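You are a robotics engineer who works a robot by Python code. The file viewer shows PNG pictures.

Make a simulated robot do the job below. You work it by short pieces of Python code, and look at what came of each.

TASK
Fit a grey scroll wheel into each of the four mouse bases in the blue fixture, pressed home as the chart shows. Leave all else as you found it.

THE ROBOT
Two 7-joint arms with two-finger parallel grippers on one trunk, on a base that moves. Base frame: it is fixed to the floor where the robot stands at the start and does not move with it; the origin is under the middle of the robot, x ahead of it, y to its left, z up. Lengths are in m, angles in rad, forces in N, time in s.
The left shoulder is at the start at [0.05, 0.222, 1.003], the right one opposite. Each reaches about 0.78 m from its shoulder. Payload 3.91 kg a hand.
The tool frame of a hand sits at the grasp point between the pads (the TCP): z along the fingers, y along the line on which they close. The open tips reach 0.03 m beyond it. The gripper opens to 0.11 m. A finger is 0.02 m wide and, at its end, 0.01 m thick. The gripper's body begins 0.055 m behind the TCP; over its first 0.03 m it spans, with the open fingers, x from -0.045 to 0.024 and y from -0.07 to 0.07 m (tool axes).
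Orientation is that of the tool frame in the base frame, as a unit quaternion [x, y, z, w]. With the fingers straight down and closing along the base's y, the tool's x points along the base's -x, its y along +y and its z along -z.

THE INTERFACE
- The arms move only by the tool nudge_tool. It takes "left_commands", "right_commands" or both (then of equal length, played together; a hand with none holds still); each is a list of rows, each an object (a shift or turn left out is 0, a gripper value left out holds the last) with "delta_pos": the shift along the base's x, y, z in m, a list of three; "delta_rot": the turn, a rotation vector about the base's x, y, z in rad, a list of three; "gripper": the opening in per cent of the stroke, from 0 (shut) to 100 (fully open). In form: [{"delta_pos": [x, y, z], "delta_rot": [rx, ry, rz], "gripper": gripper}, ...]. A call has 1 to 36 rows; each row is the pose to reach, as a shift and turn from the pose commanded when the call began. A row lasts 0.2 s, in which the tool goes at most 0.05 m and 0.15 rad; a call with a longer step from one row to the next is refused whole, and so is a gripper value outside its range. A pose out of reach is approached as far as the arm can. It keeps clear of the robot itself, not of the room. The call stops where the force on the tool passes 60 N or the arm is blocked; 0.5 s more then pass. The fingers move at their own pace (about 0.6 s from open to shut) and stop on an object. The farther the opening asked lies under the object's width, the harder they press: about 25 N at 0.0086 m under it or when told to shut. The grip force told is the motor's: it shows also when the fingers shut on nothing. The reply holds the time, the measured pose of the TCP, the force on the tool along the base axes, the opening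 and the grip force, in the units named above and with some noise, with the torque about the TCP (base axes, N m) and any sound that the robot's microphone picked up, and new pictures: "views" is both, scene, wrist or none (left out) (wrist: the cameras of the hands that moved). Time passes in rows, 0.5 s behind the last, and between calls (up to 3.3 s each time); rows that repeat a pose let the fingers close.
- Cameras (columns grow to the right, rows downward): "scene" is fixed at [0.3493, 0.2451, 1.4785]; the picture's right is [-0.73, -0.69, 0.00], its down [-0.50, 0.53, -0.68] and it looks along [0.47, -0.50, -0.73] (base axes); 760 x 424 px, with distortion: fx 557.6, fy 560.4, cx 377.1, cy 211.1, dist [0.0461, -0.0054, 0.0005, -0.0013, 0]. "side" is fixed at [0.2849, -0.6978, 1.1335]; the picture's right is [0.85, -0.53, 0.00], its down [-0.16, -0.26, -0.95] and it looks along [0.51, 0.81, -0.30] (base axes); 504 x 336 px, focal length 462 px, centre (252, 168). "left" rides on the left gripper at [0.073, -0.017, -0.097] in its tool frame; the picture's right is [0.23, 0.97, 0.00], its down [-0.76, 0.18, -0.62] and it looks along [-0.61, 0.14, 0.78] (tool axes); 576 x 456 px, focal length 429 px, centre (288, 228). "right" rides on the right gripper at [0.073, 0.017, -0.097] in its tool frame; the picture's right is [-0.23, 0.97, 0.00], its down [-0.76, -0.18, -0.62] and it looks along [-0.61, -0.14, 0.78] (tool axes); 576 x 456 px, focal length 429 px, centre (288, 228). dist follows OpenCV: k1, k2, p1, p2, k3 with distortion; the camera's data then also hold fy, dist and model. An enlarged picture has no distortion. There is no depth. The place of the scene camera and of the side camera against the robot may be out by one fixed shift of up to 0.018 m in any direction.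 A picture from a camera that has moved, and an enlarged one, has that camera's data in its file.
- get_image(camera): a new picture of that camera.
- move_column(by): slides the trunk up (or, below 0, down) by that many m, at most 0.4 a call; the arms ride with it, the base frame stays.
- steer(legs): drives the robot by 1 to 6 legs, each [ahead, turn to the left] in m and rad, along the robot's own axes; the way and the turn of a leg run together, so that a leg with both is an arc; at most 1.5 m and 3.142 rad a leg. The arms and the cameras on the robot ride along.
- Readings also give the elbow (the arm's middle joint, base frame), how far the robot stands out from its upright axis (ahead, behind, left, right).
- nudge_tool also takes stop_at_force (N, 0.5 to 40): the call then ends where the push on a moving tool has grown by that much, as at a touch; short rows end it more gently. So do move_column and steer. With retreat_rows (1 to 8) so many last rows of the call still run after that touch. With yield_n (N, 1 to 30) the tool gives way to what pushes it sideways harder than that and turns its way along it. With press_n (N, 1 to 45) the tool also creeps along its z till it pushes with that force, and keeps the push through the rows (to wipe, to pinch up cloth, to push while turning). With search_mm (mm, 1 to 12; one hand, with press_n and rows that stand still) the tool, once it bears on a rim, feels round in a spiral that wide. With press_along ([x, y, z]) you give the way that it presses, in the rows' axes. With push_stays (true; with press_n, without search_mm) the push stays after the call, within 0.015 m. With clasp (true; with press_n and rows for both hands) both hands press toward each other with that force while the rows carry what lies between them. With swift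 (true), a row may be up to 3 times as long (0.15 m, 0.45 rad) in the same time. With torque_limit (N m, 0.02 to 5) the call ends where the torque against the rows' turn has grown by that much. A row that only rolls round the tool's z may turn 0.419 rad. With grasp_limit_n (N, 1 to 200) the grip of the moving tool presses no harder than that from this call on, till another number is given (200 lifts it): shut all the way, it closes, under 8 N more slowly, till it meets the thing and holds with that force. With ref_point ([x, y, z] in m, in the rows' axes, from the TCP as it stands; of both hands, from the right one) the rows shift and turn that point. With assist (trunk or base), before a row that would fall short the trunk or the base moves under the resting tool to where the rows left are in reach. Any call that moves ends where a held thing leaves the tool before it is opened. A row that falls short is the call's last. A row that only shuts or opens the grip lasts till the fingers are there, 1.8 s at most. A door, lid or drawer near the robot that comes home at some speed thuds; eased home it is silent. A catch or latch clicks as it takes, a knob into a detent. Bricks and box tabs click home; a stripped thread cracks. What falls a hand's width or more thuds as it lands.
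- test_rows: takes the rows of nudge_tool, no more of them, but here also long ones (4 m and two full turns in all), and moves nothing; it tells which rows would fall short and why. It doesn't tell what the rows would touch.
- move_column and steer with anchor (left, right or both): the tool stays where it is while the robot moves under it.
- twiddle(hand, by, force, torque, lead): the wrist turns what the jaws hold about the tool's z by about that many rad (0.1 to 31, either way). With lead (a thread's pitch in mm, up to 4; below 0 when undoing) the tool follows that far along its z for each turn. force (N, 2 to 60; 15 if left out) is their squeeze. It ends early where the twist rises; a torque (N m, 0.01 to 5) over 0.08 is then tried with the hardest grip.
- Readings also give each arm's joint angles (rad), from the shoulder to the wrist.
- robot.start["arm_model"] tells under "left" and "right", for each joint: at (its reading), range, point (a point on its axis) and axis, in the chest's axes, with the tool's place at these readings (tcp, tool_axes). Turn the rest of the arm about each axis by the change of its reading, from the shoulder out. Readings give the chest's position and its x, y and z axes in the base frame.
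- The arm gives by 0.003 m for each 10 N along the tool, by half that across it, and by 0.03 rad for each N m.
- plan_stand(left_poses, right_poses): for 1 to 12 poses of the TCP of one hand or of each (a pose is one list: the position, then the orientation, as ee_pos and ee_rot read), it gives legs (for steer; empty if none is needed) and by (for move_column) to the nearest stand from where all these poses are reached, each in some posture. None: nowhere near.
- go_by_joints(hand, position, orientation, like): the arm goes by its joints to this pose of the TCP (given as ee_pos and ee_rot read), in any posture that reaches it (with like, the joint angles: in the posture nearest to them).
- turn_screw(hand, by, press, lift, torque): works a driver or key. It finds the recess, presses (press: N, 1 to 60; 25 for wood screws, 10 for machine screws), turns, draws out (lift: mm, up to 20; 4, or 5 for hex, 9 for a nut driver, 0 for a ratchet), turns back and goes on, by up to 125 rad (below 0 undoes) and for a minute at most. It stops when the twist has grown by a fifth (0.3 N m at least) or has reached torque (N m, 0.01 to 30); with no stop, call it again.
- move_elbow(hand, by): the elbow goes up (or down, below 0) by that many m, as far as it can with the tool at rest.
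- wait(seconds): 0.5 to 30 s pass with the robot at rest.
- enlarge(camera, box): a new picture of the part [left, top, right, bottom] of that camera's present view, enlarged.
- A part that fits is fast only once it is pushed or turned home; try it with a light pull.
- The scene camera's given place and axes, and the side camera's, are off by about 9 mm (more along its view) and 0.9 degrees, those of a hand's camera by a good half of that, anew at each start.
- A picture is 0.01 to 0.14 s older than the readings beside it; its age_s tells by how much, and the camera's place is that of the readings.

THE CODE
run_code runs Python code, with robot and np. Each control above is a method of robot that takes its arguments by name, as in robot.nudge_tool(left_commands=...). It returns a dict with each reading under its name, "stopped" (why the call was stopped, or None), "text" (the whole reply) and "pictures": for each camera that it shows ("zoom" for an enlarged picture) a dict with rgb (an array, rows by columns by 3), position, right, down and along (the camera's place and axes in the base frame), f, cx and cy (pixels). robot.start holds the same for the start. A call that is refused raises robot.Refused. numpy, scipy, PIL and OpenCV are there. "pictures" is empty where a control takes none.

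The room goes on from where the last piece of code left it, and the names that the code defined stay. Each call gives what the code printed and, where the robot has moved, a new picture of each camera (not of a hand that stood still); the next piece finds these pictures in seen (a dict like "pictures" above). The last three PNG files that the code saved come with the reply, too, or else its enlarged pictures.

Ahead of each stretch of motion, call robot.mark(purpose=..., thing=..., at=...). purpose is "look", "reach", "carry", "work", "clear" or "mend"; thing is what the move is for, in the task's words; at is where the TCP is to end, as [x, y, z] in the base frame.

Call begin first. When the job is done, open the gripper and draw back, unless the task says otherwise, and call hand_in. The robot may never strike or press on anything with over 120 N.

Request:
begin()

```text
The code runs in /workdir/runs/start0.
clock: 0.0
left_ee_pos: [0.3931, 0.1751, 0.972]
left_ee_rot: [0.0, 1.0, 0.0, 0.0]
left_ft_force: [0.0, -0.6, 0.0]
left_wrist_torque: [-0.03, 0.0, -0.01]
left_gripper_width: 0.1103
left_gripper_force: 0.1
left_joint angles: [1.679, 0.738, -1.155, 1.862, 1.806, -2.011, 1.194]
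left_elbow: [0.2799, 0.4087, 1.0369]
right_ee_pos: [0.4029, -0.1555, 0.958]
right_ee_rot: [0.0, 1.0, 0.0, 0.001]
right_ft_force: [0.6, -0.2, 0.0]
right_wrist_torque: [0.0, -0.03, -0.02]
right_gripper_width: 0.1102
right_gripper_force: 0.0
right_joint angles: [1.613, 0.667, -1.129, 1.84, 1.738, -2.011, 1.218]
right_elbow: [0.2926, -0.3955, 1.0231]
trunk travel left (down, up): [-0.245, 0.237]
robot x, y, heading: [0.0004, 0.0021, 0.0]
stands out: [0.448, 0.293, 0.478, 0.462]
chest position: [-0.0004, -0.0005, 1.0031]
chest axes: [[1.0, 0.0, 0.0], [0.0, 1.0, 0.0], [0.0, 0.0, 1.0]]
at 0 s; pictures: scene, right, left, side
```

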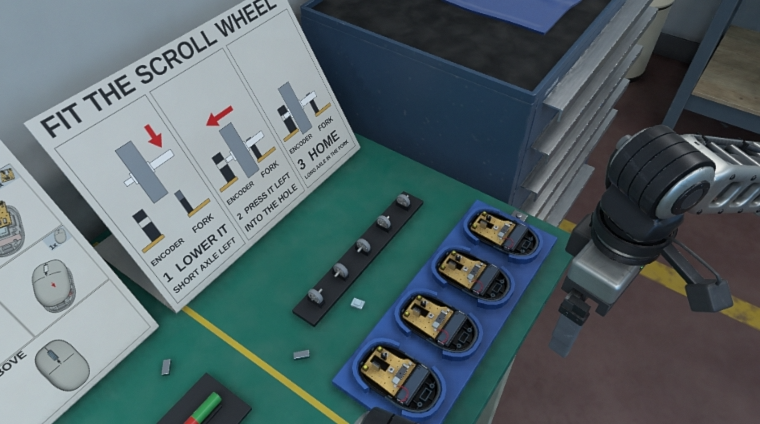

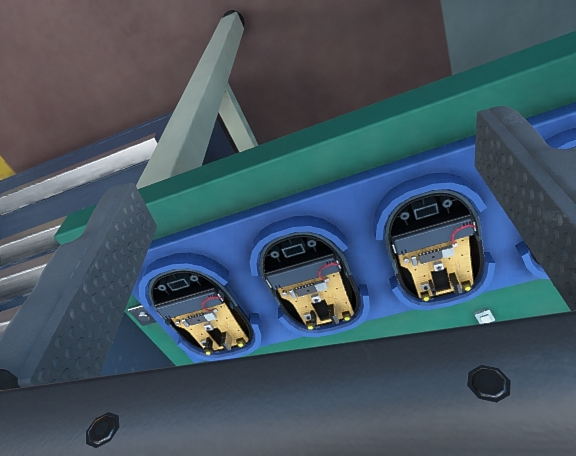

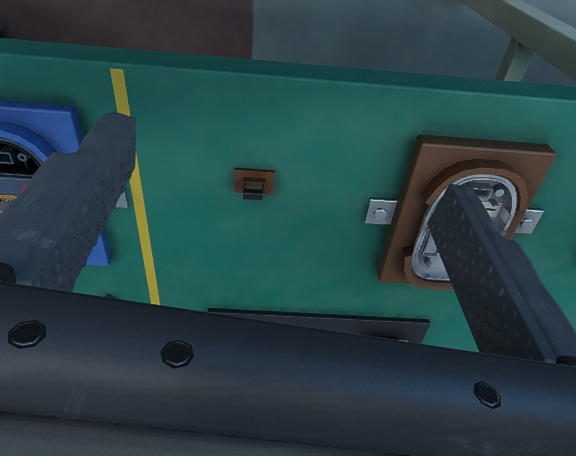

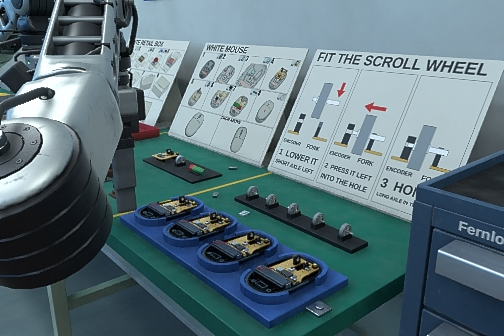

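```python
from PIL import Image
import json
def save(p, name):
    Image.fromarray(np.asarray(p['rgb']).astype(np.uint8)).save(name)
def zoom(cam, box, name=None):
    r = robot.enlarge(camera=cam, box=box)
    p = r['pictures']['zoom']
    if name: save(p, name)
    return p
z1 = zoom('side',[290,40,504,230],'a.png')
z2 = zoom('scene',[280,180,440,335],'b.png')
z3 = zoom('scene',[340,280,490,424],'c.png')
for z in (z1,z2,z3):
    print({k:(v if k!='rgb' else v.shape) for k,v in z.items()})
print(robot.start.keys())
for k,p in robot.start['pictures'].items():
    print(k,{k:(v if k!='rgb' else v.shape) for k,v in p.items()})
print(robot.start['arm_model'])
```

```text
{'position': array([ 0.2849, -0.6978,  1.1335]), 'right': array([ 0.8464, -0.5325,  0.    ]), 'down': array([-0.1624, -0.2581, -0.9524]), 'along': array([ 0.5071,  0.8061, -0.305 ]), 'f': 816.3, 'cx': 58.4, 'cy': 226.4, 'age_s': 0.079, 'rgb': (336, 504, 3)}
{'position': array([0.3493, 0.2451, 1.4785]), 'right': array([-0.7282, -0.6854,  0.    ]), 'down': array([-0.5012,  0.5324, -0.6822]), 'along': array([ 0.4676, -0.4967, -0.7312]), 'f': 1527.2, 'cx': 426.4, 'cy': 84.6, 'age_s': 0.116, 'rgb': (422, 760, 3)}
{'position': array([0.3493, 0.2451, 1.4785]), 'right': array([-0.7282, -0.6854,  0.    ]), 'down': array([-0.5012,  0.5324, -0.6822]), 'along': array([ 0.4676, -0.4967, -0.7312]), 'f': 1655.3, 'cx': 267.5, 'cy': -203.0, 'age_s': 0.116, 'rgb': (422, 760, 3)}
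dict_keys(['stopped', 'text', 'clock', 'left_ee_pos', 'left_ee_rot', 'left_ft_force', 'left_wrist_torque', 'left_gripper_width', 'left_gripper_force', 'left_joint angles', 'left_elbow', 'right_ee_pos', 'right_ee_rot', 'right_ft_force', 'right_wrist_torque', 'right_gripper_width', 'right_gripper_force', 'right_joint angles', 'right_elbow', 'trunk travel left (down, up)', 'robot x, y, heading', 'stands out', 'chest position', 'chest axes', 'pictures', 'arm_model'])
scene {'position': array([0.3493, 0.2451, 1.4785]), 'right': array([-0.7282, -0.6854,  0.    ]), 'down': array([-0.5012,  0.5324, -0.6822]), 'along': array([ 0.4676, -0.4967, -0.7312]), 'f': 557.6, 'cx': 377.1, 'cy': 211.1, 'fy': 560.4, 'dist': array([ 0.0461, -0.0054,  0.0005, -0.0013,  0.    ]), 'model': 'radial', 'age_s': 0.116, 'rgb': (424, 760, 3)}
right {'position': array([ 0.3309, -0.1385,  1.0558]), 'right': array([2.257e-01, 9.742e-01, 4.000e-04]), 'down': array([ 0.7619, -0.1767,  0.6231]), 'along': array([ 0.6071, -0.1404, -0.7821]), 'f': 428.8, 'cx': 288.0, 'cy': 228.0, 'age_s': 0.043, 'rgb': (456, 576, 3)}
left {'position': array([0.3205, 0.1572, 1.0708]), 'right': array([-2.275e-01,  9.738e-01, -4.000e-04]), 'down': array([0.7613, 0.1781, 0.6235]), 'along': array([ 0.6072,  0.1415, -0.7818]), 'f': 428.8, 'cx': 288.0, 'cy': 228.0, 'age_s': 0.043, 'rgb': (456, 576, 3)}
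side {'position': array([ 0.2849, -0.6978,  1.1335]), 'right': array([ 0.8464, -0.5325,  0.    ]), 'down': array([-0.1624, -0.2581, -0.9524]), 'along': array([ 0.5071,  0.8061, -0.305 ]), 'f': 461.6, 'cx': 252.0, 'cy': 168.0, 'age_s': 0.079, 'rgb': (336, 504, 3)}
{'left': {'at': [1.67813, 0.7381, -1.15471, 1.86279, 1.80572, -2.0101, 1.19433], 'range': [[-1.15192, 2.96706], [-0.40143, 2.56563], [-2.56563, 2.56563], [0.03491, 2.51327], [-2.86234, 2.86234], [-2.00713, 2.00713], [-3.00197, 3.00197]], 'point': [[0.05, 0.1578, 0.0], [0.05, 0.2222, 0.0], [0.1157, 0.2823, 0.0071], [0.2802, 0.409, 0.033], [0.3283, 0.3404, 0.0764], [0.3935, 0.1756, 0.1596], [0.3935, 0.1756, 0.1046]], 'axis': [[0.0, -1.0, 0.0], [-0.1072, 0.0, 0.9942], [-0.7355, -0.6729, -0.0793], [0.3685, -0.299, -0.8802], [-0.3329, 0.8416, -0.4253], [-0.9299, -0.3677, 0.0001], [0.0001, 0.0, 1.0]], 'slides': [False, False, False, False, False, False, False], 'tcp': [0.3935, 0.1756, -0.0304], 'tool_axes': [[-1.0, -0.0001, 0.0001], [-0.0001, 1.0, 0.0], [-0.0001, 0.0, -1.0]]}, 'right': {'at': [1.61321, 0.66724, -1.12975, 1.83993, 1.73922, -2.00992, 1.21737], 'range': [[-1.15192, 2.96706], [-0.40143, 2.56563], [-2.56563, 2.56563], [0.03491, 2.51327], [-2.86234, 2.86234], [-2.00713, 2.00713], [-3.00197, 3.00197]], 'point': [[0.05, -0.1578, 0.0], [0.05, -0.2222, 0.0], [0.1201, -0.2775, 0.003], [0.2944, -0.3922, 0.0189], [0.3412, -0.3221, 0.0611], [0.4025, -0.1557, 0.1444], [0.4025, -0.1558, 0.0894]], 'axis': [[0.0, -1.0, 0.0], [0.0424, 0.0, -0.9991], [0.7848, -0.6189, 0.0333], [-0.3023, -0.3353, 0.8923], [0.3128, 0.8493, 0.4252], [0.9384, -0.3457, 0.0002], [0.0002, -0.0001, -1.0]], 'slides': [False, False, False, False, False, False, False], 'tcp': [0.4025, -0.1558, -0.0456], 'tool_axes': [[-1.0, -0.0004, -0.0002], [-0.0004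, 1.0, -0.0001], [0.0002, -0.0001, -1.0]]}}
at 0 s; pictures: a.png, b.png, c.png
```

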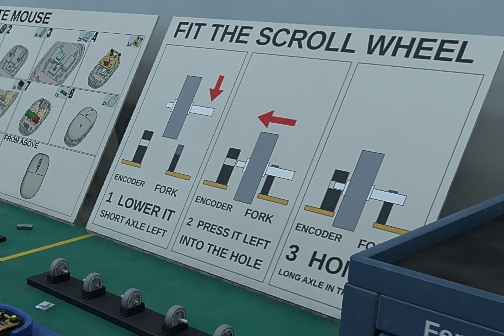

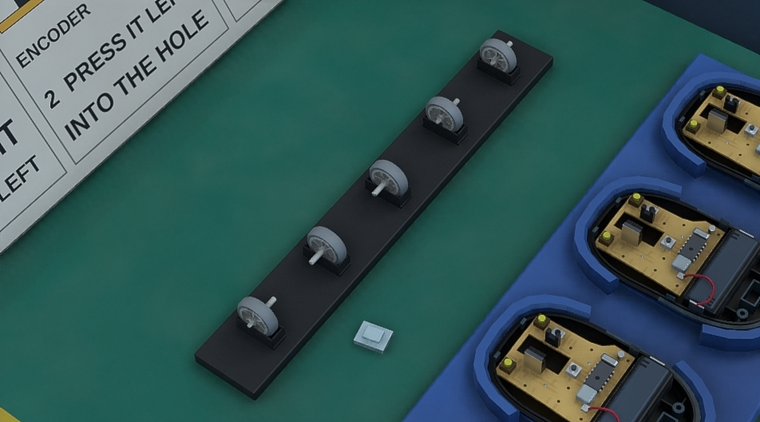

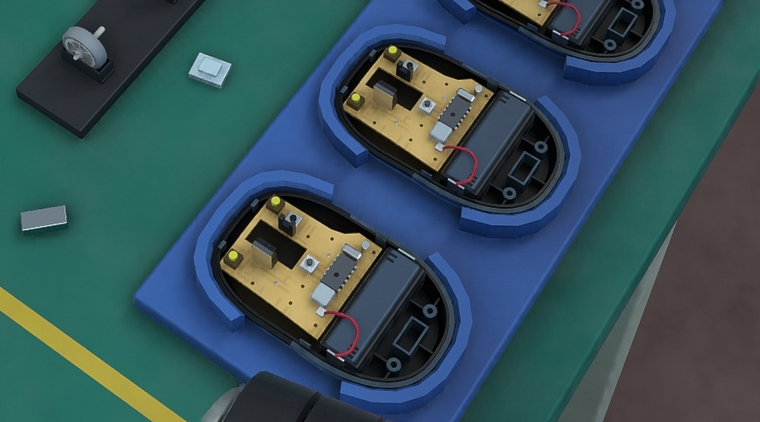

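```python
z1 = zoom('scene',[90,60,370,300],'a.png')
z2 = zoom('scene',[295,250,375,315],'b.png')
z3 = zoom('scene',[345,185,425,262],'c.png')
```

```text
at 0 s; pictures: a.png, b.png, c.png
```

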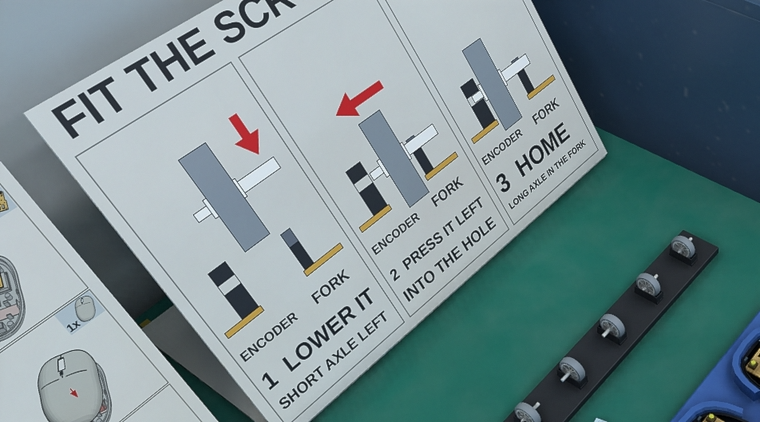

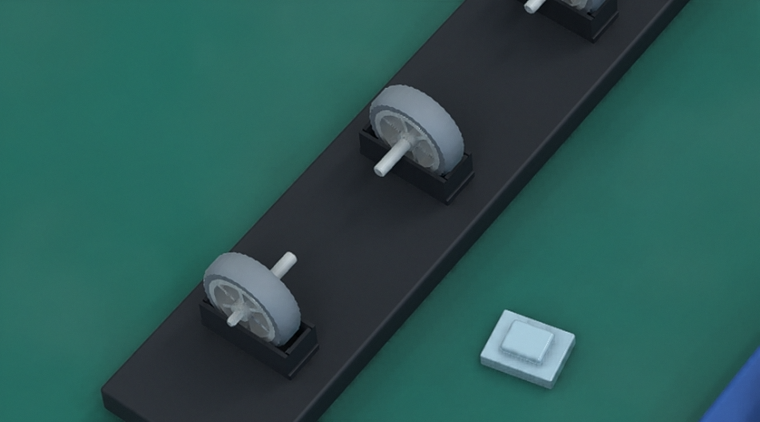

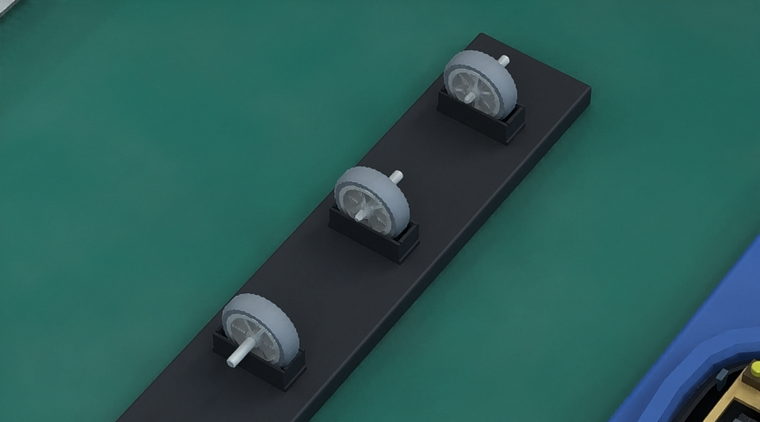

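```python
z1 = zoom('side',[235,175,310,225],'a.png')
z2 = zoom('side',[295,200,370,250],'b.png')
z3 = zoom('side',[245,245,330,300],'c.png')
```

```text
at 0 s; pictures: a.png, b.png, c.png
```

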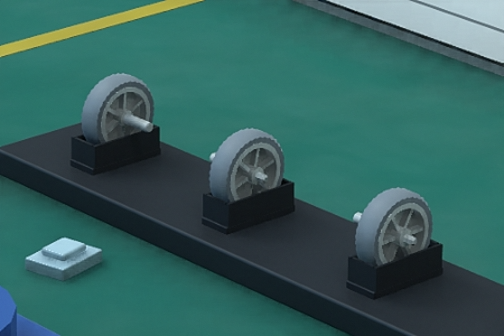

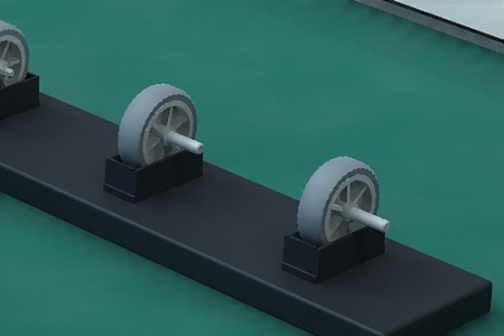

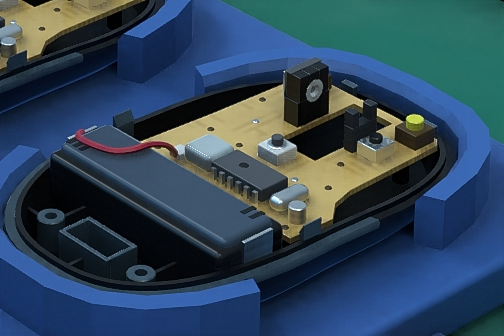

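```python
z1 = zoom('right',[390,230,490,310],'a.png')
z2 = zoom('right',[270,260,370,340],'b.png')
z3 = zoom('right',[160,285,260,365],'c.png')
```

```text
at 0 s; pictures: a.png, b.png, c.png
```

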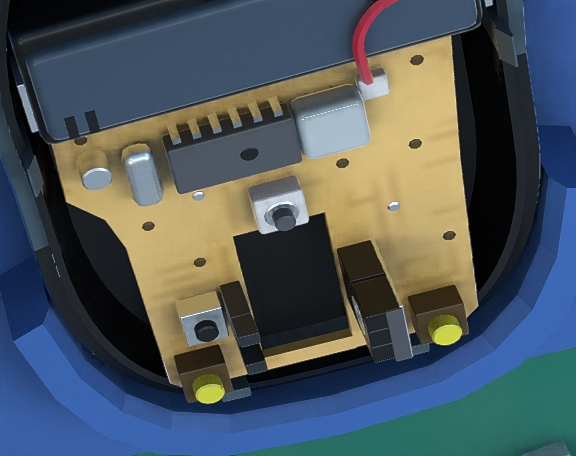

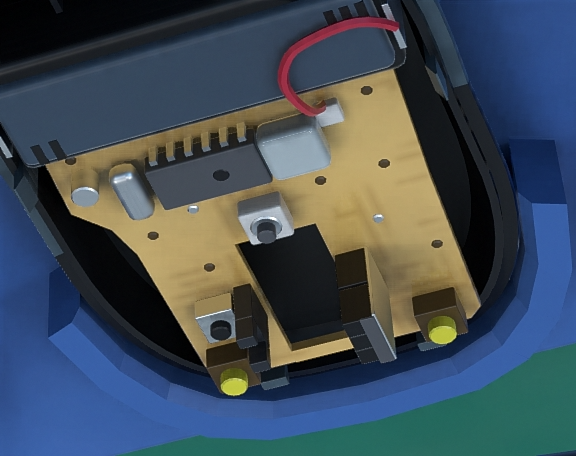

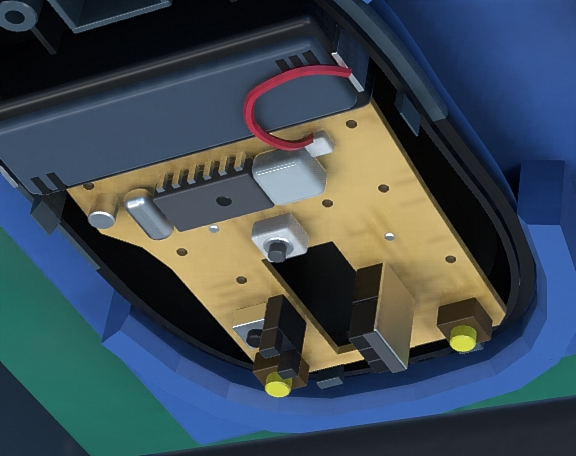

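```python
from scipy.spatial.transform import Rotation as Rot
from scipy.optimize import least_squares
import cv2
np.set_printoptions(precision=4, suppress=True, linewidth=150)
def ray(p,u,v):
    d = p['along'] + p['right']*(u-p['cx'])/p['f'] + p['down']*(v-p['cy'])/p.get('fy',p['f'])
    return np.array(p['position']), d/np.linalg.norm(d)
def proj(p,X):
    X=np.asarray(X,float); d=X-p['position']
    z=d@p['along']
    return np.stack([p['cx']+p['f']*(d@p['right'])/z, p['cy']+p.get('fy',p['f'])*(d@p['down'])/z],-1)
def tri(obs):
    A=np.zeros((3,3));b=np.zeros(3)
    R=[ray(*o) for o in obs]
    for o,d in R:
        M=np.eye(3)-np.outer(d,d);A+=M;b+=M@o
    X=np.linalg.solve(A,b)
    return X,[round(float(np.linalg.norm(np.cross(X-o,d))),4) for o,d in R]
def onz(p,u,v,z):
    o,d=ray(p,u,v); return o+d*(z-o[2])/d[2]
sW12 = zoom('scene',[295,250,375,315]); sW345 = zoom('scene',[345,185,425,262])
dW123 = zoom('side',[235,175,310,225]); dW45 = zoom('side',[295,200,370,250]); dB4 = zoom('side',[245,245,330,300])
rB2 = zoom('right',[390,230,490,310]); rB3 = zoom('right',[270,260,370,340]); rB4 = zoom('right',[160,285,260,365])
print('W1 long tip',tri([(sW12,291,258),(dW123,149,127)]))
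print('W4 long tip',tri([(sW345,398,175),(dW45,199,149)]))
print('W5 long tip',tri([(sW345,505,60),(dW45,386,226)]))
print('B4 yellow right',tri([(dB4,415,119),(rB4,278,386)]))
sB4 = zoom('scene',[460,200,540,262],'a.png')
sB3 = zoom('scene',[430,243,510,305],'b.png')
sB2 = zoom('scene',[395,288,475,350],'c.png')
```

```text
W1 long tip (array([ 0.7164, -0.0316,  0.8301]), [0.0013, 0.0013])
W4 long tip (array([ 0.7385, -0.1952,  0.832 ]), [0.0025, 0.0025])
W5 long tip (array([ 0.7458, -0.2498,  0.8329]), [0.0028, 0.0028])
B4 yellow right (array([ 0.641 , -0.2842,  0.8239]), [0.0039, 0.0039])
at 0 s; pictures: a.png, b.png, c.png
```

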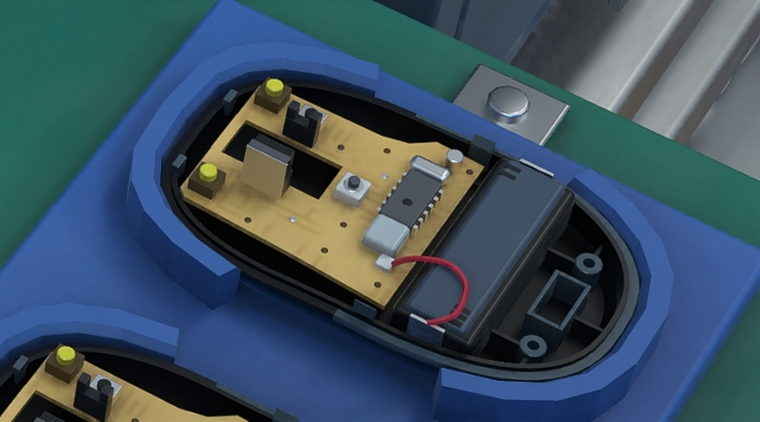

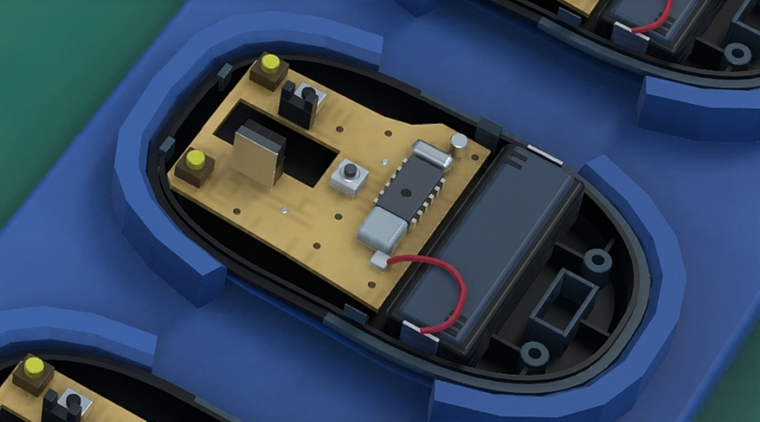

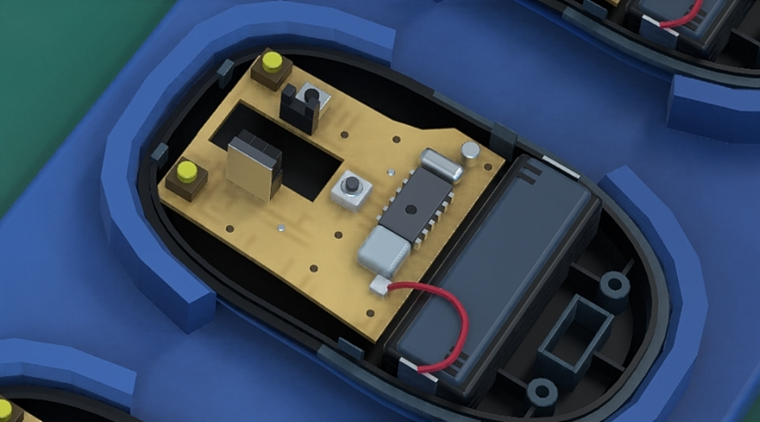

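```python
sB1 = zoom('scene',[355,340,435,402],'a.png')
dB3 = zoom('side',[210,220,285,270],'b.png')
dB2 = zoom('side',[170,200,245,250],'c.png')
```

```text
at 0 s; pictures: a.png, b.png, c.png
```

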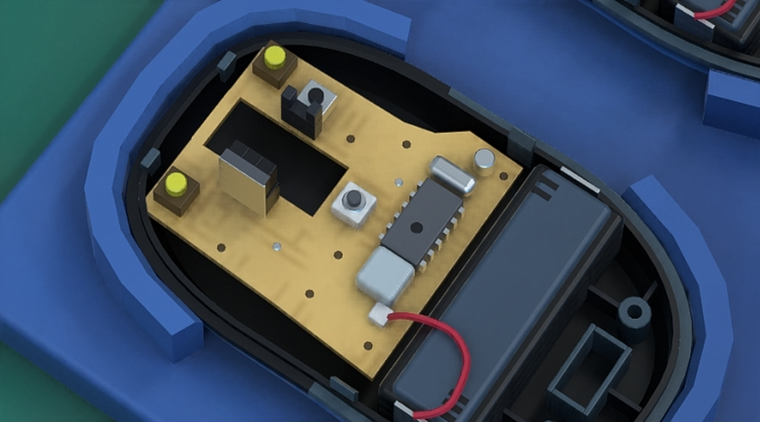

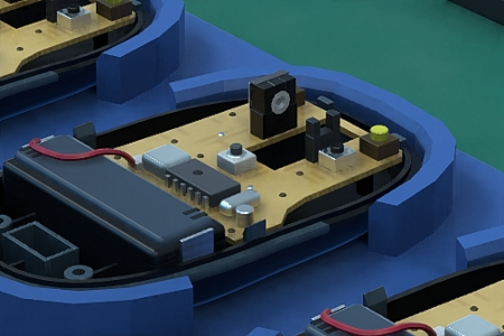

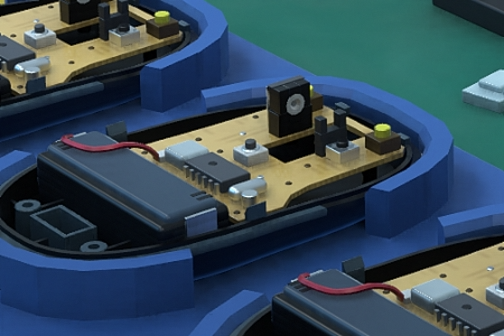

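```python
dB1 = zoom('side',[140,185,206,229],'a.png')
dE4 = zoom('side',[285,250,324,276],'b.png')
ch = zoom('side',[330,105,450,185],'c.png')
```

```text
at 0 s; pictures: a.png, b.png, c.png
```

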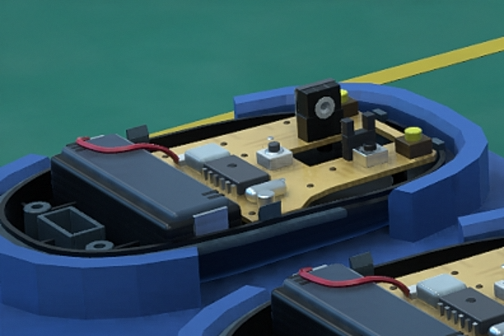

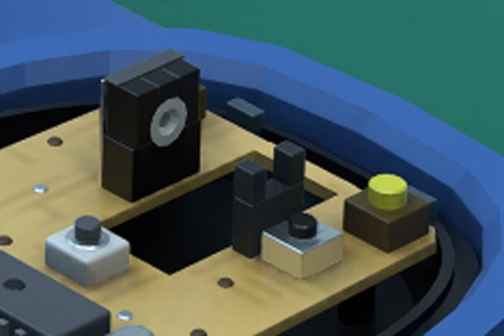

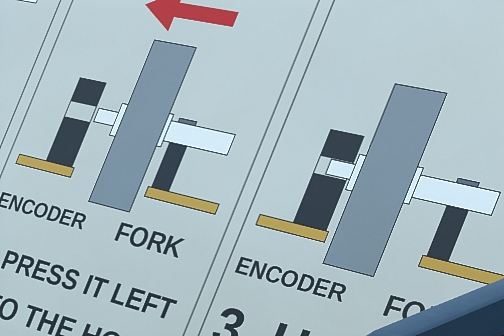

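```python
from scipy import ndimage as ndi
def blob(p,u,v,r=8,kind='dark'):
    im=np.asarray(p['rgb']).astype(float)
    for it in range(2):
        u0,v0=int(round(u)),int(round(v))
        if u0-r<0 or v0-r<0 or u0+r>=im.shape[1] or v0+r>=im.shape[0]: return None
        w=im[v0-r:v0+r+1,u0-r:u0+r+1]
        if kind=='dark': g=-w[...,0]-w[...,1]
        elif kind=='white': g=w[...,2]-0.6*w[...,0]
        elif kind=='yellow': g=w[...,1]-w[...,2]-1.5*np.abs(w[...,0]-w[...,1])
        g=ndi.gaussian_filter(g,0.6)
        bg=np.median(np.r_[g[0],g[-1],g[:,0],g[:,-1]])
        c=g[r-2:r+3,r-2:r+3]; pk=c.max()
        if pk-bg<20: return None
        m=g>(bg+pk)/2
        lab,n=ndi.label(m); i,j=np.unravel_index(c.argmax(),c.shape)
        m=lab==lab[r-2+i,r-2+j]
        yy,xx=np.nonzero(m); u=u0-r+xx.mean(); v=v0-r+yy.mean()
    return u,v
man = {
 ('sB1',0):dict(YR=(275,54),YL=(176,182),dA=(350,139),dB=(406,144),dC=(503,176),wR=(398,182),dD=(221,247),wL=(277,246),dE=(338,255),dF=(309,293),dG=(368,345),IC=(416,227),CB=(353,196)),
 ('sB2',1):dict(YR=(272,59),YL=(187,169),dA=(344,134),dB=(396,139),dC=(487,167),wR=(390,172),dD=(230,229),wL=(281,228),dE=(338,235),dF=(314,268),dG=(370,313),IC=(411,209),CB=(351,182)),
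 ('sB3',2):dict(YR=(271,61),YL=(195,157),dA=(339,129),dB=(388,133),dC=(474,157),wR=(384,162),dD=(237,211),wL=(284,211),dE=(338,216),dF=(317,246),dG=(371,285),IC=(406,193),CB=(349,169)),
 ('sB4',3):dict(YR=(274,85),YL=(208,170),dA=(341,147),dB=(387,151),dC=(469,172),wR=(385,176),dD=(248,220),wL=(292,219),dE=(343,225),dF=(324,250),dG=(377,285),IC=(407,202),CB=(353,181)),
 ('rB2',1):dict(YR=(208,390),YL=(446,331),dA=(199,262),dB=(148,226),wR=(198,196),dD=(449,236),wL=(393,206),dE=(342,163),dF=(415,143),dG=(417,60),IC=(249,154),CB=(284,220)),
 ('rB3',2):dict(YR=(234,383),YL=(442,332),dA=(209,267),dB=(153,236),wR=(193,209),dD=(437,244),wL=(378,218),dE=(320,180),dF=(384,163),dG=(366,90),IC=(221,175),CB=(266,233)),
 ('rB4',3):dict(YR=(278,387),YL=(463,341),dA=(241,280),dB=(182,252),wR=(214,229),dD=(451,259),wL=(390,236),dE=(328,203),dF=(383,188),dG=(351,124),IC=(224,201),CB=(277,254)),
 ('dB4',3):dict(YR=(415,119),dA=(340,164),dB=(322,181),wL=(255,122),dD=(262,99),IC=(243,165),CB=(278,137),EH=(315,91)),
 ('dB3',2):dict(YR=(379,130),dA=(301,177),dB=(283,195),wL=(222,135),IC=(199,172),CB=(236,146),EH=(281,102)),
 ('dB2',1):dict(YR=(382,127),dA=(306,168),dB=(288,183),wL=(242,133),IC=(212,163),CB=(250,142),EH=(296,104)),
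 ('dB1',0):dict(YR=(413,130),dA=(331,171),dB=(311,185),IC=(233,166),CB=(274,144),EH=(325,107)),
 ('dE4',3):dict(YR=(387,184),dA=(225,283),wL=(40,188),dD=(55,142),wR=(125,316),CB=(87,223),EH=(170,121)),
}
OBS=[]  # (pic, camname, base, feat, u,v,sigma)
for (nm,b),d in man.items():
    p=globals()[nm]; cam={'s':'scene','r':'right','d':'side'}[nm[0]]
    for f,(u,v) in d.items():
        s=1.0
        if f[0] in 'dw':
            q=blob(p,u,v,r=(12 if nm=='dE4' else 9 if nm[0]=='r' else 6),kind='dark' if f[0]=='d' else 'white')
            if q and np.hypot(q[0]-u,q[1]-v)<2.5: u,v=q; s=0.5
            else: print('no refine',nm,f,q)
        OBS.append((p,cam,b,f,u+0.5,v+0.5,s))
def corr(p,e):
    # e: 6 errors in the camera's own axes (shift, rotation)
    Rm=np.stack([p['right'],p['down'],p['along']],1)
    U,_,Vt=np.linalg.svd(Rm); Rm=U@Vt
    R2=Rm@Rot.from_rotvec(e[3:6]).as_matrix()
    q=dict(p); q['position']=np.array(p['position'])+Rm@e[:3]; q['right'],q['down'],q['along']=R2.T
    return q
feats=sorted({o[3] for o in OBS})
def Rz(a): return Rot.from_rotvec([0,0,a]).as_matrix()
cams=['scene','side','right']
def unpack(x):
    E={c:x[6*i:6*i+6] for i,c in enumerate(cams)}
    B=x[18:30].reshape(4,3); z=x[30]
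    F={f:x[31+3*i:34+3*i] for i,f in enumerate(feats)}
    return E,B,z,F
def res(x):
    E,B,z,F=unpack(x); r=[]; cc={}
    for p,c,b,f,u,v,s in OBS:
        if id(p) not in cc: cc[id(p)]=corr(p,E[c])
        X=np.r_[B[b,:2],z]+Rz(B[b,2])@F[f]
        r+=list((proj(cc[id(p)],X)-[u,v])/s)
    for c in cams:
        k=0.55 if c=='right' else 1
        r+=list(E[c][:3]/(0.003 if c=='right' else 0.012))+list(E[c][3:]/(0.009*k))
    for f in feats:
        if f[0]=='d': r.append(F[f][2]/1e-5)
    r+=[F['EH'][0]/1e-5,(F['YL'][1]+F['YR'][1])/1e-5,(F['YL'][0]-F['YR'][0])/1e-5]
    return np.array(r)
x0=np.r_[np.zeros(18),np.array([[0.62,-0.02,0],[0.62,-0.1,0],[0.62,-0.18,0],[0.62,-0.27,0]]).ravel(),0.815,np.zeros(3*len(feats))]
for i,f in enumerate(feats):
    if f in man[('sB1',0)]: x0[31+3*i:34+3*i]=onz(sB1,*man[('sB1',0)][f],0.815)-onz(sB1,276,157,0.815)
sol=least_squares(res,x0,x_scale=0.001)
E,B,zb,F=unpack(sol.x)
print(sol.cost,len(sol.fun));print(E);print(B,zb)
for f in feats: print(f,F[f]*1000)
```

```text
no refine dB4 dB None
no refine dB3 dA (np.float64(299.3478260869565), np.float64(173.0))
no refine dB2 dA (np.float64(307.47058823529414), np.float64(165.23529411764707))
no refine dB1 dA (np.float64(332.5882352941176), np.float64(168.58823529411765))
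80.4537786158068 274
{'scene': array([-0.0015,  0.005 , -0.0088, -0.0188, -0.0086, -0.0021]), 'side': array([-0.0158, -0.0004,  0.0012,  0.0025, -0.0022, -0.0025]), 'right': array([-0.0008,  0.0009,  0.001 , -0.0017, -0.0001,  0.0028])}
[[ 0.5716  0.0148  0.1439]
 [ 0.5853 -0.0784  0.1439]
 [ 0.5989 -0.1718  0.1436]
 [ 0.6125 -0.265   0.1432]] 0.8272749150796606
CB [-17.1715  -0.8979   4.6014]
EH [0.     4.5466 7.7177]
IC [-29.3885  -3.1095   3.467 ]
YL [10.6154 15.5569  5.0695]
YR [ 10.6154 -15.5569   5.2363]
dA [ -8.872  -12.09    -0.0036]
dB [-17.9178 -17.0572   0.0044]
dC [-35.9709 -22.1546   0.    ]
dD [-1.873  19.0386  0.0004]
dE [-19.9496   7.9691   0.0001]
dF [-19.9639  17.006   -0.0002]
dG [-34.0603  18.994   -0.0013]
wL [-10.0043  13.0595   0.0519]
wR [-20.9973 -10.0719  -0.005 ]
at 0 s; pictures: none, as the robot has not moved
```

```python
def crop(p,u,v,w,h,k,name=None,gamma=1.0,lines=None,pts=None,grid=True):
    # returns a picture dict for the enlarged crop; pixel coordinates are continuous (corner origin)
    im=np.asarray(p['rgb']).astype(np.uint8)
    u0=int(u-w/2);v0=int(v-h/2)
    pad=400
    imp=np.pad(im,((pad,pad),(pad,pad),(0,0)))
    c=imp[v0+pad:v0+h+pad,u0+pad:u0+w+pad]
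    c=(255*(c/255.0)**gamma).astype(np.uint8)
    c=cv2.resize(c,None,fx=k,fy=k,interpolation=cv2.INTER_CUBIC)
    q=dict(p);q['f']=p['f']*k;q['cx']=(p['cx']-u0)*k;q['cy']=(p['cy']-v0)*k;q['rgb']=c
    if 'fy' in q: q['fy']=p['fy']*k
    if name: save(q,name)
    return q
def BW(b,P): return np.r_[B[b,:2],zb]+(np.asarray(P,float)/1000)@Rz(B[b,2]).T
c1=crop(sB1,270,150,190,150,5,'a.png',0.6)
c2=crop(rB2,300,300,260,200,4,'b.png',0.6)
c3=crop(dE4,220,165,320,260,3,'c.png',0.6)
```

```text
at 0 s; pictures: a.png, b.png, c.png
```

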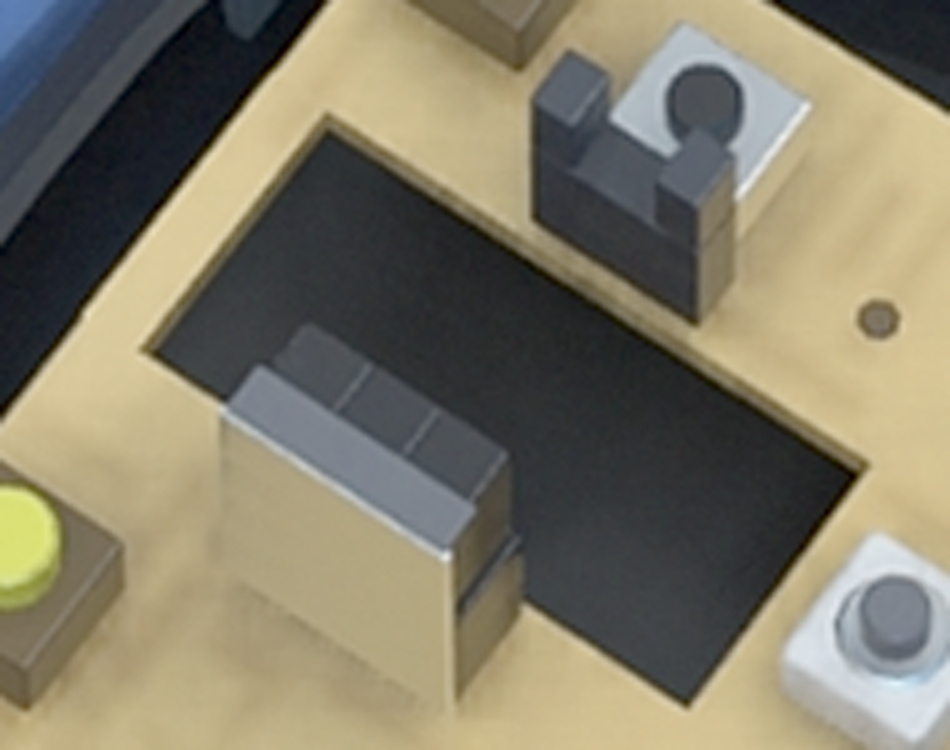

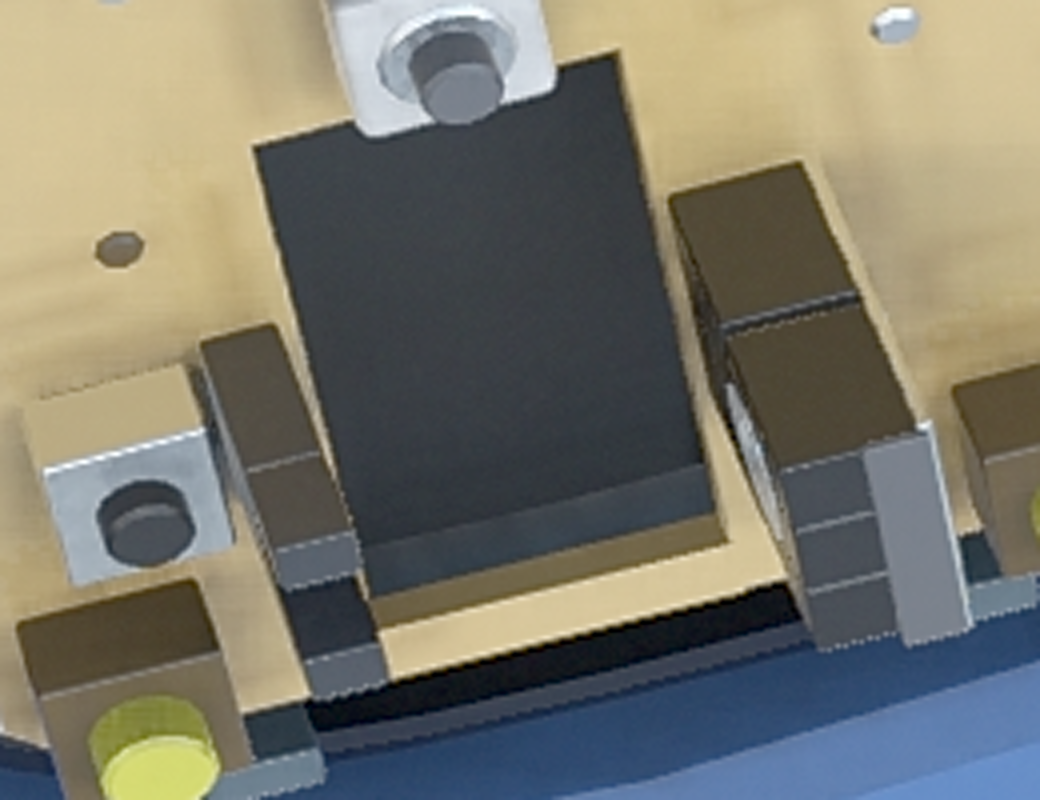

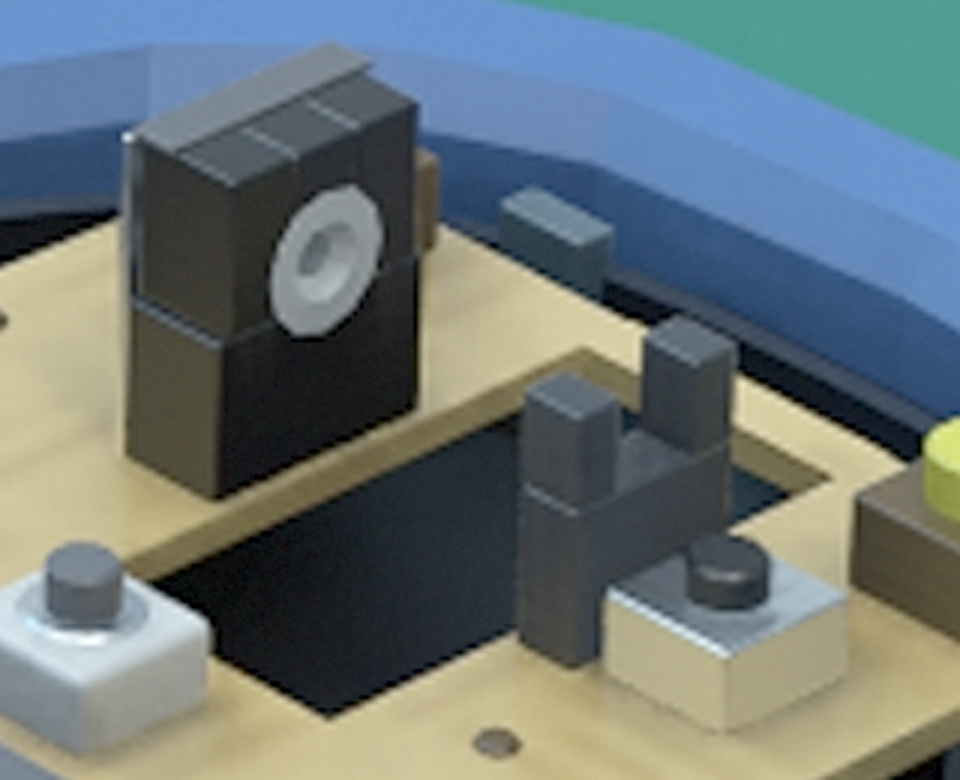

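```python
def local(p,c,b):
    q=corr(p,E[c]); Rm=Rz(B[b,2]).T
    q['position']=Rm@(q['position']-np.r_[B[b,:2],zb])*1000
    for k in('right','down','along'): q[k]=Rm@q[k]
    return q
l1,l2,l3=local(c1,'scene',0),local(c2,'right',1),local(c3,'side',3)
for n,o in dict(
 slotFL=[(l1,141,349),(l2,729,541),(l3,585,345)],
 slotFR=[(l1,327,113),(l3,832,478)],
 slotRR=[(l1,871,465),(l2,252,146),(l3,330,717)],
 slotRL=[(l1,690,709),(l2,619,49)],
 encTopRear=[(l1,508,453),(l2,781,470),(l3,233,185)],
 encTopFront=[(l1,308,321),(l2,819,650),(l3,417,103)],
 encBotRear=[(l2,668,196),(l3,217,499)],
 plateTopRear=[(l1,448,556),(l2,932,423),(l3,125,135)],
 plateTopFront=[(l1,222,408),(l2,972,627),(l3,331,42)],
 seam1=[(l1,440,410),(l2,794,533),(l3,297,160)],
 seam2=[(l1,372,364),(l2,807,594),(l3,359,128)],
 fkRear_rl=[(l1,697,207),(l2,355,533),(l3,525,390)],
 fkRear_rr=[(l1,735,155),(l2,277,552),(l3,581,417)],
 fkRear_fl=[(l1,657,181),(l2,362,570),(l3,563,371)],
 fkFront_rl=[(l1,572,123),(l2,381,641),(l3,643,334)],
 fkFront_rr=[(l1,610,75),(l2,305,660),(l3,698,362)],
 fkFront_fl=[(l1,533,98),(l2,388,680),(l3,680,316)],
 fkBot_rl=[(l1,697,325),(l2,274,323),(l3,518,641)],
 fkSeat_rl=[(l1,697,248),(l2,320,452),(l3,522,486)],
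 fkSeat_rr=[(l2,247,470),(l3,578,514)],
).items(): print(n,*tri(o))
def onplane(p,u,v,n,c):
    o,d=ray(p,u,v); n=np.asarray(n,float); return o+d*(c-o@n)/(d@n)
for y in (5,5.5,6,6.5): print(y,onplane(l3,327,260,[0,1,0],y))
dW1=zoom('side',[240,182,267,202]); dW2=zoom('side',[258,190,285,210]); dW5=zoom('side',[332,220,362,244])
sW1=zoom('scene',[300,284,334,308]); sW2=zoom('scene',[324,259,358,283]); sW5=zoom('scene',[386,188,420,212])
save(dW1,'a.png');save(sW1,'b.png');save(dW5,'c.png')
```

```text
slotFL [12.6961  4.5554 -0.0676] [0.0599, 0.0482, 0.0829]
slotFR [12.6111 -7.1579 -0.1186] [0.0188, 0.0188]
slotRR [-11.856   -7.2151  -0.1332] [0.047, 0.0251, 0.0654]
slotRL [-12.0112   4.5651  -0.0178] [0.0293, 0.0293]
encTopRear [-4.319   5.0893 11.9139] [0.054, 0.0183, 0.0653]
encTopFront [ 4.5577  5.0645 11.953 ] [0.0463, 0.0408, 0.0845]
encBotRear [-4.7092  5.0712  0.0518] [0.0473, 0.0473]
plateTopRear [-4.9082  9.7221 12.0914] [0.0935, 0.1005, 0.0456]
plateTopFront [ 5.0639  9.7278 12.1611] [0.0458, 0.0471, 0.033]
seam1 [-1.2758  5.0741 11.8508] [0.0103, 0.1012, 0.0932]
seam2 [ 1.7136  5.0758 11.9683] [0.0111, 0.0456, 0.0544]
fkRear_rl [-3.5777 -7.8433  9.4484] [0.0231, 0.0777, 0.0686]
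fkRear_rr [ -3.5368 -10.3408   9.4523] [0.0231, 0.0387, 0.0279]
fkRear_fl [-1.7937 -7.8747  9.4978] [0.033, 0.0658, 0.0394]
fkFront_rl [ 2.0173 -7.9026  9.4793] [0.0573, 0.0629, 0.0094]
fkFront_rr [  2.0447 -10.3464   9.4403] [0.0132, 0.0408, 0.0445]
fkFront_fl [ 3.7818 -7.9408  9.5587] [0.0236, 0.0308, 0.0085]
fkBot_rl [-3.5763 -7.9696  0.0317] [0.0409, 0.0384, 0.0294]
fkSeat_rl [-3.5765 -7.9768  5.8875] [0.1013, 0.0071, 0.099]
fkSeat_rr [ -3.4655 -10.3243   5.7662] [0.0026, 0.0026]
5 [0.2379 5.     7.4593]
5.5 [0.7674 5.5    7.0613]
6 [1.2969 6.     6.6633]
6.5 [1.8265 6.5    6.2653]
at 0 s; pictures: a.png, b.png, c.png
```

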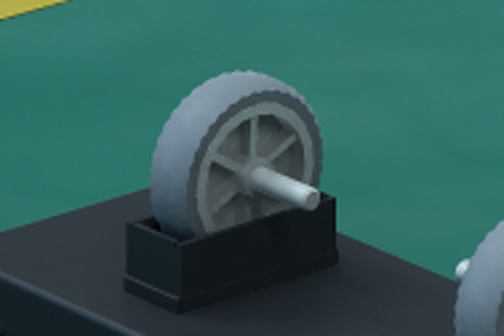

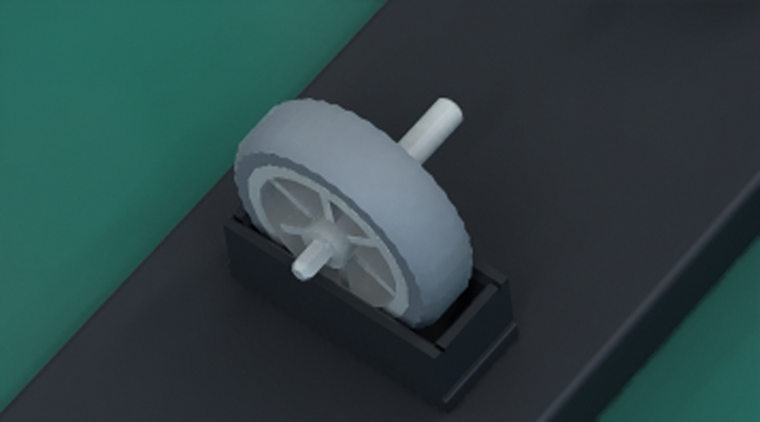

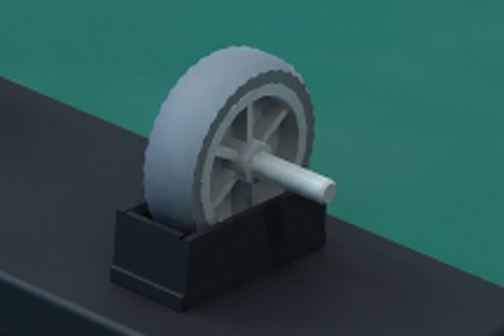

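```python
save(dW2,'a.png');save(sW2,'b.png');save(sW5,'c.png')
C=lambda p,c: corr(p,E[c])
a,b=C(dW1,'side'),C(sW1,'scene')
print('long tip',*tri([(a,313,200),(b,450,109)]))
print('pocket rear-left top',*tri([(a,126,222),(b,440,357)]))
print('pocket rear-right top',*tri([(a,184,246),(b,511,281)]))
print('pocket rear-left bot',*tri([(a,124,289),(b,447,409)]))
print('pocket rear-right bot',*tri([(a,180,312),(b,519,332)]))
```

```text
long tip [ 0.708  -0.0102  0.8266] [0.0003, 0.0003]
pocket rear-left top [0.6923 0.0058 0.8218] [0.0002, 0.0002]
pocket rear-right top [ 0.694  -0.0039  0.8215] [0.0005, 0.0005]
pocket rear-left bot [0.6922 0.0059 0.8134] [0.0001, 0.0001]
pocket rear-right bot [ 0.6937 -0.0039  0.8134] [0.0003, 0.0003]
at 0 s; pictures: a.png, b.png, c.png
```

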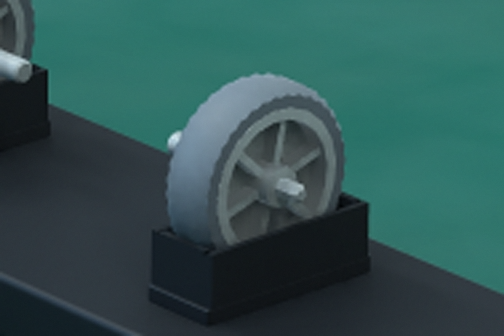

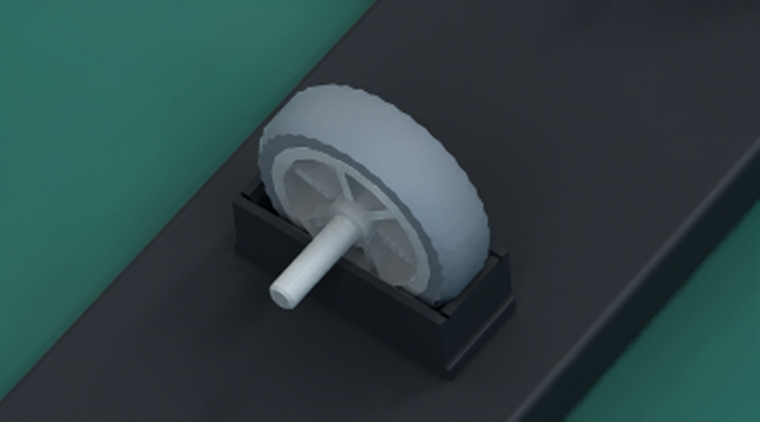

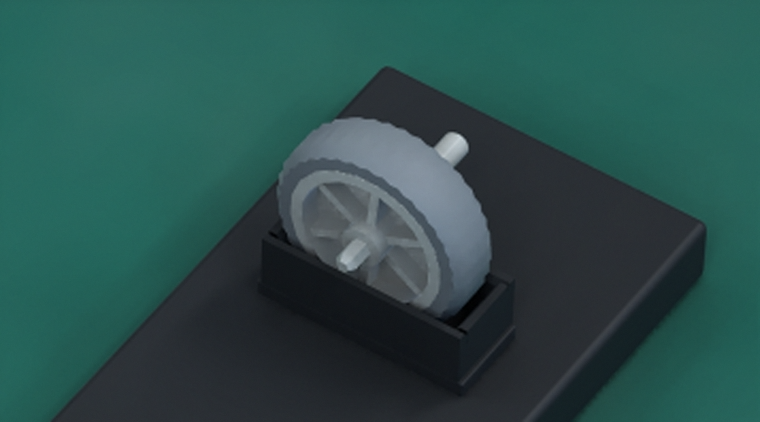

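```python
dW3=zoom('side',[279,200,307,221]); dW4=zoom('side',[304,210,333,232])
sW3=zoom('scene',[347,234,381,258]); sW4=zoom('scene',[367,211,401,235])
save(sW3,'a.png');save(sW4,'b.png')
Image.fromarray(np.vstack([dW3['rgb'],dW4['rgb']]).astype(np.uint8)).save('c.png')
```

```text
at 0 s; pictures: a.png, b.png, c.png
```

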